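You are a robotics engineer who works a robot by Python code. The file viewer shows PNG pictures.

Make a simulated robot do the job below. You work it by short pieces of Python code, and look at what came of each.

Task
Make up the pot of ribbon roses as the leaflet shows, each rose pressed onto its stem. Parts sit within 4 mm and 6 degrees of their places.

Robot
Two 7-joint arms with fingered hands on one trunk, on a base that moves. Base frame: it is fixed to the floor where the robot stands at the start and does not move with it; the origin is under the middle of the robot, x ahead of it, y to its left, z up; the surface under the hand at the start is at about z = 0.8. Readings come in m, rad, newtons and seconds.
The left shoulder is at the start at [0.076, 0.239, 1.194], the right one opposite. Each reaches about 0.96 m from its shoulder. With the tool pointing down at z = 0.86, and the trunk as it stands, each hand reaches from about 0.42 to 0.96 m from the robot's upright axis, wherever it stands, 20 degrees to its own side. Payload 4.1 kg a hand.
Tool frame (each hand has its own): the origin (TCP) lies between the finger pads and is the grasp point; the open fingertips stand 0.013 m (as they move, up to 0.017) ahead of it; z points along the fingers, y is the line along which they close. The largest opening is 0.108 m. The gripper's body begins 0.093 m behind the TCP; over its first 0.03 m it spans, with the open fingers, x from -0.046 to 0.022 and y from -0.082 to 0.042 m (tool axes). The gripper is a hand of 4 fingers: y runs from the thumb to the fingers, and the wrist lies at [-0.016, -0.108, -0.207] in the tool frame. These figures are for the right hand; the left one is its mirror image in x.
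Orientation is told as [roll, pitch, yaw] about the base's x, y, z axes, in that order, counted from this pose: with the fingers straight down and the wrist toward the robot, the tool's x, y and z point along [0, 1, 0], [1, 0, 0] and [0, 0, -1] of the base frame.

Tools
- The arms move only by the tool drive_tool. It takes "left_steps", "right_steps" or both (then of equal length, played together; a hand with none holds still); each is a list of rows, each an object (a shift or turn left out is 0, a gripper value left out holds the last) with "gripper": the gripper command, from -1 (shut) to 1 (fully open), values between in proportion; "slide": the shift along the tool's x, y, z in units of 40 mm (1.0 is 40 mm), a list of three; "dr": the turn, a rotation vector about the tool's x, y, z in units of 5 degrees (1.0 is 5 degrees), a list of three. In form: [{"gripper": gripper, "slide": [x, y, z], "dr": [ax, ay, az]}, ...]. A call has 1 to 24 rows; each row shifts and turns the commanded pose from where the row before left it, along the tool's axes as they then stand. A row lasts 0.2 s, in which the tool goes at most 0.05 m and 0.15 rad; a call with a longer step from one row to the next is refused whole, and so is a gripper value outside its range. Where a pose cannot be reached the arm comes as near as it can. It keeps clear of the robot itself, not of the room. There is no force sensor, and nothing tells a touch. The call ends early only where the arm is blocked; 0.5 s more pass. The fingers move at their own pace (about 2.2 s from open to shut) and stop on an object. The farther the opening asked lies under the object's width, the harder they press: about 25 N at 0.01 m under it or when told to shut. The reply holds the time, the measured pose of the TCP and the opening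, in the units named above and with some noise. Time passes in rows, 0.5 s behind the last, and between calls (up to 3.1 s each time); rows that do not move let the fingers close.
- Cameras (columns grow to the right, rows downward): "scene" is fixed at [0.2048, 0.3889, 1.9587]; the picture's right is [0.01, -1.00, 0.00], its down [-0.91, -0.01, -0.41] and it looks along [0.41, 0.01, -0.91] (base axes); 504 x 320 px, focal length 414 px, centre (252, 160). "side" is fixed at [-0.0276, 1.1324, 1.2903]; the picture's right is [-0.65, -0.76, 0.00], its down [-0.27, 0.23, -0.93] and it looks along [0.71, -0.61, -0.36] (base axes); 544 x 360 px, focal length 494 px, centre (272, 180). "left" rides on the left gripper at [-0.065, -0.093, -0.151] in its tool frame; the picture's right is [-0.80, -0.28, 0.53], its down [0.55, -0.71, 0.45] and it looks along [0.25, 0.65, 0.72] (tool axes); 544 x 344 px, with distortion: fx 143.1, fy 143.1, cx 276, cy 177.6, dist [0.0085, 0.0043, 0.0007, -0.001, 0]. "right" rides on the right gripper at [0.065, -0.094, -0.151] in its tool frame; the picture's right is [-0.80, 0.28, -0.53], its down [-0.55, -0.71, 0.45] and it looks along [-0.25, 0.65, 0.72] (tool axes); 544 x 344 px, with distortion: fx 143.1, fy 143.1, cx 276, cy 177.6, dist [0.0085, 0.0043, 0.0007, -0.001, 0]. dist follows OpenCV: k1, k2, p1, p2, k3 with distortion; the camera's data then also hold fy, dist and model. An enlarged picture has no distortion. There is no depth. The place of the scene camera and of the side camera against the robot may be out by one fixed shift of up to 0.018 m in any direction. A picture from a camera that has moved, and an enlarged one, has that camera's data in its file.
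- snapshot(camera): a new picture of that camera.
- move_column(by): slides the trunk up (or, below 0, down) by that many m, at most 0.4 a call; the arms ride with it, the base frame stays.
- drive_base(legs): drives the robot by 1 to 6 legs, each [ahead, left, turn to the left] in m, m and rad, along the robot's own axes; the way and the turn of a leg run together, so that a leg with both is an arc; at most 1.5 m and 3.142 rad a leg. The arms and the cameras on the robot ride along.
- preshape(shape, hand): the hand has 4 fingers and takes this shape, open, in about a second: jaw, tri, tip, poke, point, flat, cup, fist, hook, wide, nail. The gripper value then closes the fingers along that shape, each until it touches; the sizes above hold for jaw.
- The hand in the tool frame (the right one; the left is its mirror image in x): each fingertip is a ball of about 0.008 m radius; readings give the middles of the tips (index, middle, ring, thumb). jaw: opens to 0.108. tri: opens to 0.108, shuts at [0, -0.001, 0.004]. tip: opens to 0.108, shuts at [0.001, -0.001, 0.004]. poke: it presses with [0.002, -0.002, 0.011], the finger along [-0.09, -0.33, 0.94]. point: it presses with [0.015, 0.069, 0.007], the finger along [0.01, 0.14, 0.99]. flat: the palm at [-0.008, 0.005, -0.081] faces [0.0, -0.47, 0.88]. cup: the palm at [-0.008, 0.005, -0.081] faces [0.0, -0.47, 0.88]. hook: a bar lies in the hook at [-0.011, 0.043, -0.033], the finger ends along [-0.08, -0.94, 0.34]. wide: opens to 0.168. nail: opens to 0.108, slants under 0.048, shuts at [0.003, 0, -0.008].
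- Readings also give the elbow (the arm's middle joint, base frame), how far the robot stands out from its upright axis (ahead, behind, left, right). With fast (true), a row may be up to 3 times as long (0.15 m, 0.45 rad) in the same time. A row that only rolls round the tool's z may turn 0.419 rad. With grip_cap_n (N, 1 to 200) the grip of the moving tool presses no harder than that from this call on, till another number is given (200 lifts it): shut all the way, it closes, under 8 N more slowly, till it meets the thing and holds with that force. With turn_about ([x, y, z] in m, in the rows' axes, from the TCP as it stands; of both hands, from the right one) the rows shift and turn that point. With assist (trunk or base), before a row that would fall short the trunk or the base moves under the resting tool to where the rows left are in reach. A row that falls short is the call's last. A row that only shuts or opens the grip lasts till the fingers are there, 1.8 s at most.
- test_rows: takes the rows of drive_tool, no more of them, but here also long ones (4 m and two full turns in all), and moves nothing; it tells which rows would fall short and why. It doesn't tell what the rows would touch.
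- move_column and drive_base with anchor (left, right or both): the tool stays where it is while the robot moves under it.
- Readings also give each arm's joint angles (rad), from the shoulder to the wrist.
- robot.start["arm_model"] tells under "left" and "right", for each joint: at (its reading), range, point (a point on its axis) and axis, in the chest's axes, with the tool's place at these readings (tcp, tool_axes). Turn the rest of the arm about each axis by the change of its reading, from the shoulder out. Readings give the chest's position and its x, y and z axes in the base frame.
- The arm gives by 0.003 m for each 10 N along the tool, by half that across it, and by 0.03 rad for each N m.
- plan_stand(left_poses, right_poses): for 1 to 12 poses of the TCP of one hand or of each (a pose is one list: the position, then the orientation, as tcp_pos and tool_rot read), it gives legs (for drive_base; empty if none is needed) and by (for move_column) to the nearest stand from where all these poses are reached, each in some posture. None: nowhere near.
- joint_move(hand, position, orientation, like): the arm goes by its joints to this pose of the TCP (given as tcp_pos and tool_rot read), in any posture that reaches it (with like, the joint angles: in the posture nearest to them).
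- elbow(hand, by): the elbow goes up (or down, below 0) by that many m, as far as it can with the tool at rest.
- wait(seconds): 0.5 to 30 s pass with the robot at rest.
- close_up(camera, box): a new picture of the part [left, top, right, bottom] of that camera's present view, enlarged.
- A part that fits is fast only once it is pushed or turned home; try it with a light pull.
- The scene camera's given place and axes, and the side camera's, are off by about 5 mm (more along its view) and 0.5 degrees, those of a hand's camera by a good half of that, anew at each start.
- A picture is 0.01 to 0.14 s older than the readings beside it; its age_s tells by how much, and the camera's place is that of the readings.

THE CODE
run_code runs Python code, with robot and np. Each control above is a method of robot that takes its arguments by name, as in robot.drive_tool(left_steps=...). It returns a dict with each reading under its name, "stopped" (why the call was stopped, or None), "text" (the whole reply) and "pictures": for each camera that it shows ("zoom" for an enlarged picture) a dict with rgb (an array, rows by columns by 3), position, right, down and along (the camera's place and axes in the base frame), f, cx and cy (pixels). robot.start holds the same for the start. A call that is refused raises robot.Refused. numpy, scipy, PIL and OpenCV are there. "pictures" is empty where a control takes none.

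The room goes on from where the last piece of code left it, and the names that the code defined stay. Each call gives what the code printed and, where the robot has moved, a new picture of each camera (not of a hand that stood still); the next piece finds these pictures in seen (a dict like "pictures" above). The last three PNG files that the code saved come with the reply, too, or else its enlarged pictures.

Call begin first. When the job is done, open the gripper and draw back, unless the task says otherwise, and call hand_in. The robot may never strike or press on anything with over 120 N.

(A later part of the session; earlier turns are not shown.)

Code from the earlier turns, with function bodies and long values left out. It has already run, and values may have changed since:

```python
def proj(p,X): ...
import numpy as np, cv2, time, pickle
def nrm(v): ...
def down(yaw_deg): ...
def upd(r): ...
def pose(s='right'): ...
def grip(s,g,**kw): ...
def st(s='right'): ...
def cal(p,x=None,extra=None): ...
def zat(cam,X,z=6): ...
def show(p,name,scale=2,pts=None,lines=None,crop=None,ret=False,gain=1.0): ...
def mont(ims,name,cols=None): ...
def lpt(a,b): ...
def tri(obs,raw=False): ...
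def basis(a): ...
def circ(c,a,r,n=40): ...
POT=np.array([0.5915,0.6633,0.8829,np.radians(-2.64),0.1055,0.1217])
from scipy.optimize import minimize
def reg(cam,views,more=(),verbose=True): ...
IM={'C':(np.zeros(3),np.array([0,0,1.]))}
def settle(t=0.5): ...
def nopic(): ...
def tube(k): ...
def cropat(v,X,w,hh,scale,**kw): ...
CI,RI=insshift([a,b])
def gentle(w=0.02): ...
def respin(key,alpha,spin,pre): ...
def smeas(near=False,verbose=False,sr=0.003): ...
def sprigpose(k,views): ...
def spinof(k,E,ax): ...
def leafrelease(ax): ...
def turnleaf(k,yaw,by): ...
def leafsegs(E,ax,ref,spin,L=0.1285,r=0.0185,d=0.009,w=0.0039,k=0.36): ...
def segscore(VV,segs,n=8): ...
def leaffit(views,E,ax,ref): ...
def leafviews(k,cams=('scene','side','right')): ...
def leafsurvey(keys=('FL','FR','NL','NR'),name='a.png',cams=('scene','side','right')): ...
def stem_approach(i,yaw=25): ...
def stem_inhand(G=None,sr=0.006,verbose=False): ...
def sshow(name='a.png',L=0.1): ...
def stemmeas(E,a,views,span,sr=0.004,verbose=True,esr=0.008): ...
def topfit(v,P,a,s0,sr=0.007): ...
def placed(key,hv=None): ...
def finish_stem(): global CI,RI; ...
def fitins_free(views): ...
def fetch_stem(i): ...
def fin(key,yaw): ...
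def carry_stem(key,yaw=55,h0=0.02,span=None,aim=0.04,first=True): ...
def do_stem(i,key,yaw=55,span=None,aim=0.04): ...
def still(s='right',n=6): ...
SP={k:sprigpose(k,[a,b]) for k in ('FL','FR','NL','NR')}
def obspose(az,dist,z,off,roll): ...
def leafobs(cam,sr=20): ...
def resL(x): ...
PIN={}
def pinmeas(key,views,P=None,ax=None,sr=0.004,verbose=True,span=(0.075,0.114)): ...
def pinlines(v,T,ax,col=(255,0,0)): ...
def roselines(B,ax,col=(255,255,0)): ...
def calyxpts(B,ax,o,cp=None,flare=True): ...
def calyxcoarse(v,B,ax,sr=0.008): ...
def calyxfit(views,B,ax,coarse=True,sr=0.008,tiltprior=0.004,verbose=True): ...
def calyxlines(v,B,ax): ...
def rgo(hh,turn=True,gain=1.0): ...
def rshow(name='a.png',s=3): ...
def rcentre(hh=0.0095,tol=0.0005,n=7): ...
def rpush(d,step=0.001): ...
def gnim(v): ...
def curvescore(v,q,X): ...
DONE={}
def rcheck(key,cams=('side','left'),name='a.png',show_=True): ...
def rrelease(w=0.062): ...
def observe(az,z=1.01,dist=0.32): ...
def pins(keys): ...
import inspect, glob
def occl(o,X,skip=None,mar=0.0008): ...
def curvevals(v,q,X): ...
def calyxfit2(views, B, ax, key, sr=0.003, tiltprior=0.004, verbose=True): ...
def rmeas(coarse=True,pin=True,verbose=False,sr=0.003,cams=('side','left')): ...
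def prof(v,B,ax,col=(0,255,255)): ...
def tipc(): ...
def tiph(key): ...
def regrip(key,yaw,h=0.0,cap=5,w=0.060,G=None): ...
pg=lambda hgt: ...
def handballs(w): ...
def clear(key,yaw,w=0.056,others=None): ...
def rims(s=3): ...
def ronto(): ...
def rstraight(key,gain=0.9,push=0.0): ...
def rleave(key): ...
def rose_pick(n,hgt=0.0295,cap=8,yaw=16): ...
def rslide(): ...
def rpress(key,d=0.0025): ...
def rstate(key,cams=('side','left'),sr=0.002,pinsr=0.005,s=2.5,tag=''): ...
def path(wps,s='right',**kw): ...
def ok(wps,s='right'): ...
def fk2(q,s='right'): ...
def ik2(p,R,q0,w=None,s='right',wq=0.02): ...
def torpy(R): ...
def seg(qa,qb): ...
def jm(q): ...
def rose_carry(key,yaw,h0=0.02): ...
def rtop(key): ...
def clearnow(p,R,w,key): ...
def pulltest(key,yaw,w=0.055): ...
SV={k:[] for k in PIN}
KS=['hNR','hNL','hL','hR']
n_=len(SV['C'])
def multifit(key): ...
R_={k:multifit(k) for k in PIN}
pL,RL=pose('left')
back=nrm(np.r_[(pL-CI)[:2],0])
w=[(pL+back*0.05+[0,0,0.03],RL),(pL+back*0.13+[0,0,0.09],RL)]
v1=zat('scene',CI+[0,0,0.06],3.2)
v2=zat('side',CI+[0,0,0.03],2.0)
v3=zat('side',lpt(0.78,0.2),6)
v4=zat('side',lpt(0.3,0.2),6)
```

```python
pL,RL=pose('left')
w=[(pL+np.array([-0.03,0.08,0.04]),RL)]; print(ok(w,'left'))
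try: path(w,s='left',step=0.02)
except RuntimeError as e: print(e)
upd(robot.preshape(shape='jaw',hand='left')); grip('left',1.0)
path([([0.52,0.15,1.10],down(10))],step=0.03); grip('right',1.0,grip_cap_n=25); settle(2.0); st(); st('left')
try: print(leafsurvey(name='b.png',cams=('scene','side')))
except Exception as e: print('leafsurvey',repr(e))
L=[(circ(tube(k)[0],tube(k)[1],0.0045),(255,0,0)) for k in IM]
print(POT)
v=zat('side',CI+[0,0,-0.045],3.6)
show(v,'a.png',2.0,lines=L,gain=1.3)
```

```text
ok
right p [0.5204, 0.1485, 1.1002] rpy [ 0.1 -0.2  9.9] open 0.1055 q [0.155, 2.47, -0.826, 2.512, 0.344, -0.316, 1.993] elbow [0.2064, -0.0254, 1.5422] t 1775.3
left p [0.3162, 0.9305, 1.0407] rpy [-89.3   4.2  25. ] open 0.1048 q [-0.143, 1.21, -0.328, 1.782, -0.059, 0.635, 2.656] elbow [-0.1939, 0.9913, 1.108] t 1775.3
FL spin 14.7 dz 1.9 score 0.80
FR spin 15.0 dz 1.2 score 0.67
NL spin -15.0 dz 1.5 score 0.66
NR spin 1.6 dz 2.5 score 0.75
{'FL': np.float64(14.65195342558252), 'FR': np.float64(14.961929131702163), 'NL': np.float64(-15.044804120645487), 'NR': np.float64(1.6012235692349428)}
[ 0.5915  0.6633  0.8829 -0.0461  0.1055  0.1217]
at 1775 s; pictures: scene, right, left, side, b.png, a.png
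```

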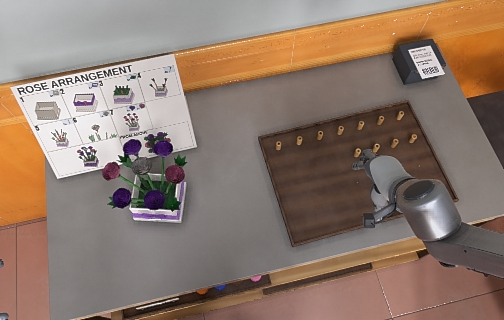

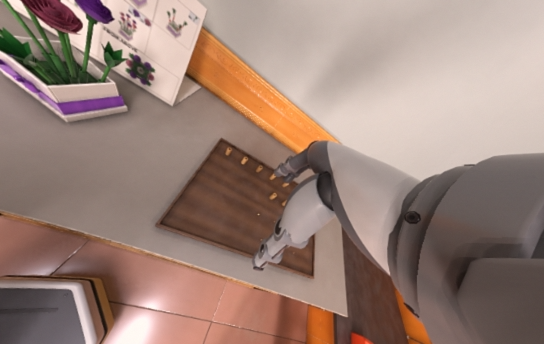

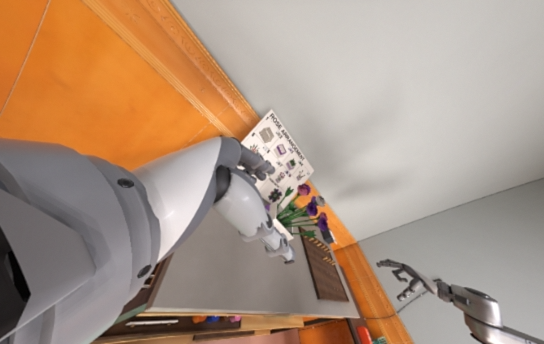

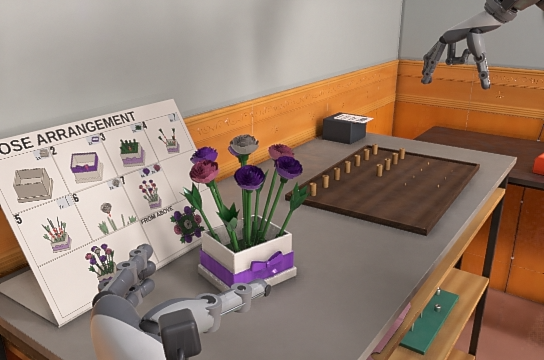

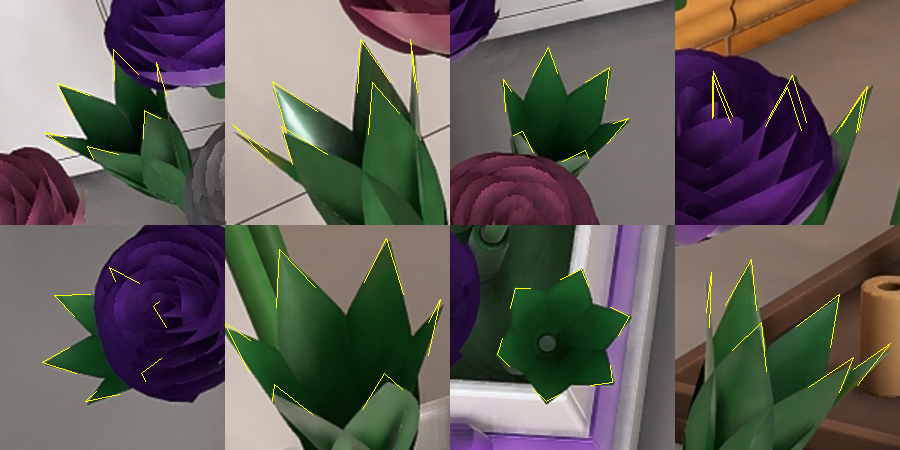

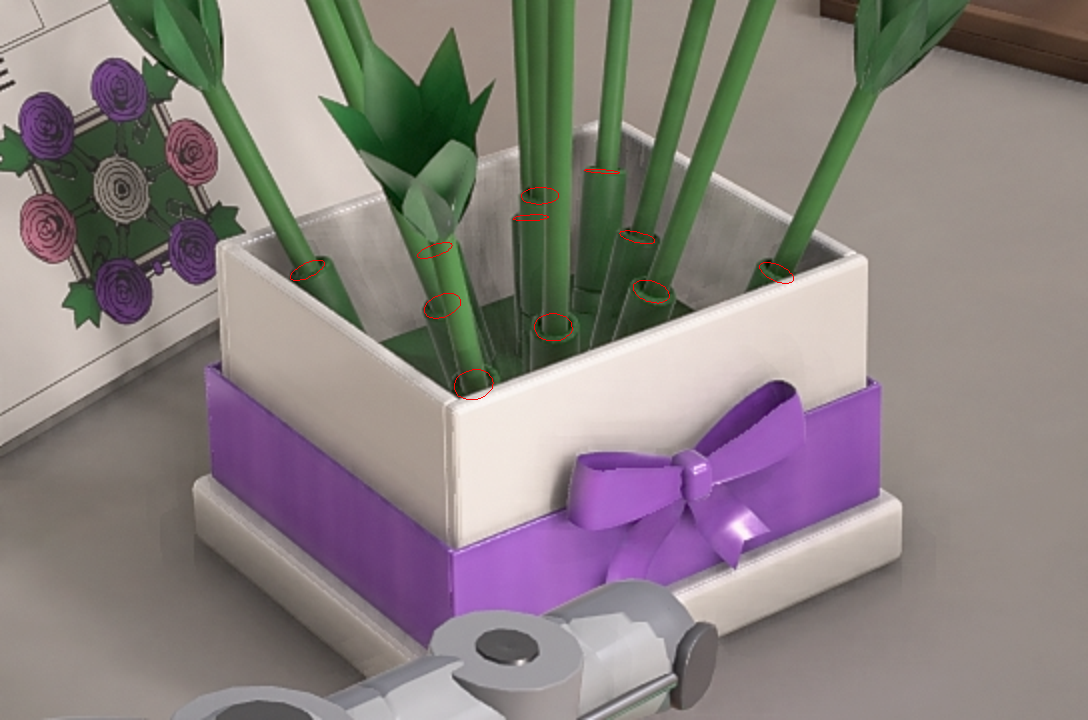

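```python
s_=open('lib22.py').read(); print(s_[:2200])
for k in ('FL','FR','NL','NR'):
    m_,a_=tube(k); e,a=SP[k]; print(k,'foot under mouth %.1f mm'%((m_-e)@a_*1000),'lean %.1f'%np.degrees(np.arccos(a@a_)))
for s in ('left','right'): print(s,'distance to pot axis %.2f m'%np.linalg.norm((pose(s)[0]-CI)[:2]))
nopic()
```

```text
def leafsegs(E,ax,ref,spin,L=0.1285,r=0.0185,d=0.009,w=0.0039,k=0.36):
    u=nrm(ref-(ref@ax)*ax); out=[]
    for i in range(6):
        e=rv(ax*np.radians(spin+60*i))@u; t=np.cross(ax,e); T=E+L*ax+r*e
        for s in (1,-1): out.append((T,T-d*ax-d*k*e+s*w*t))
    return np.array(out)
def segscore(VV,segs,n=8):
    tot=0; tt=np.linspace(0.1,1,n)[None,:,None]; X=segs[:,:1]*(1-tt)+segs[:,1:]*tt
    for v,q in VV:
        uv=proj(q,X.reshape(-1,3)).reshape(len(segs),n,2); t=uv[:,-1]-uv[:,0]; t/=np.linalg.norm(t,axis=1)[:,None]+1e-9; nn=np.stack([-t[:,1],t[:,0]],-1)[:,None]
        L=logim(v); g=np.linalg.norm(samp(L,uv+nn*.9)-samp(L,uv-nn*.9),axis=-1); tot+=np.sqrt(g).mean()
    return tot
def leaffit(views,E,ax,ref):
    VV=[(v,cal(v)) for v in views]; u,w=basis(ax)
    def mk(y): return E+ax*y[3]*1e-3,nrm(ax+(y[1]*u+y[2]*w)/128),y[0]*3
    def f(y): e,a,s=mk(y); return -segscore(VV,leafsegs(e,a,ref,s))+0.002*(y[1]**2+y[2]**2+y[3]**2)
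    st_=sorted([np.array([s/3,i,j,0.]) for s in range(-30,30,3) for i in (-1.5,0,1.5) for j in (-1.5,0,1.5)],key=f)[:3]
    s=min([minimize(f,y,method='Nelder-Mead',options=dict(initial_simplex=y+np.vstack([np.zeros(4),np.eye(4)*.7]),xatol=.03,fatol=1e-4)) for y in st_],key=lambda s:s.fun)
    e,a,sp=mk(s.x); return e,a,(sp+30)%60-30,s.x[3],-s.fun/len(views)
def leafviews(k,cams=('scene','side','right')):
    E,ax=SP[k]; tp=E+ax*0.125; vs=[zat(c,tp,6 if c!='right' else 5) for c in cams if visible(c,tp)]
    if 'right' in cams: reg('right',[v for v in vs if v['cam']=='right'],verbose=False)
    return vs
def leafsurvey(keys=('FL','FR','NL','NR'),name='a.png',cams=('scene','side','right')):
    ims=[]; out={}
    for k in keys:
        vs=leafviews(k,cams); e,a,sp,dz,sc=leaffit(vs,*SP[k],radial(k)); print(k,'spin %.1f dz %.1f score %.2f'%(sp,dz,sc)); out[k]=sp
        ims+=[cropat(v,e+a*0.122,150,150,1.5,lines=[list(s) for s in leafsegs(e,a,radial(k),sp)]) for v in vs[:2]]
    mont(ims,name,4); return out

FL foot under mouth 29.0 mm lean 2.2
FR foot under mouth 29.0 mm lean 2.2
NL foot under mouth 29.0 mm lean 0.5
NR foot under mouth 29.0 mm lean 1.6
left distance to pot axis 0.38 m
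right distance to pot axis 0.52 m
at 1775 s; pictures: n.png
```

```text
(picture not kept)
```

Request:
hand_in()

```text
Handed in.
```

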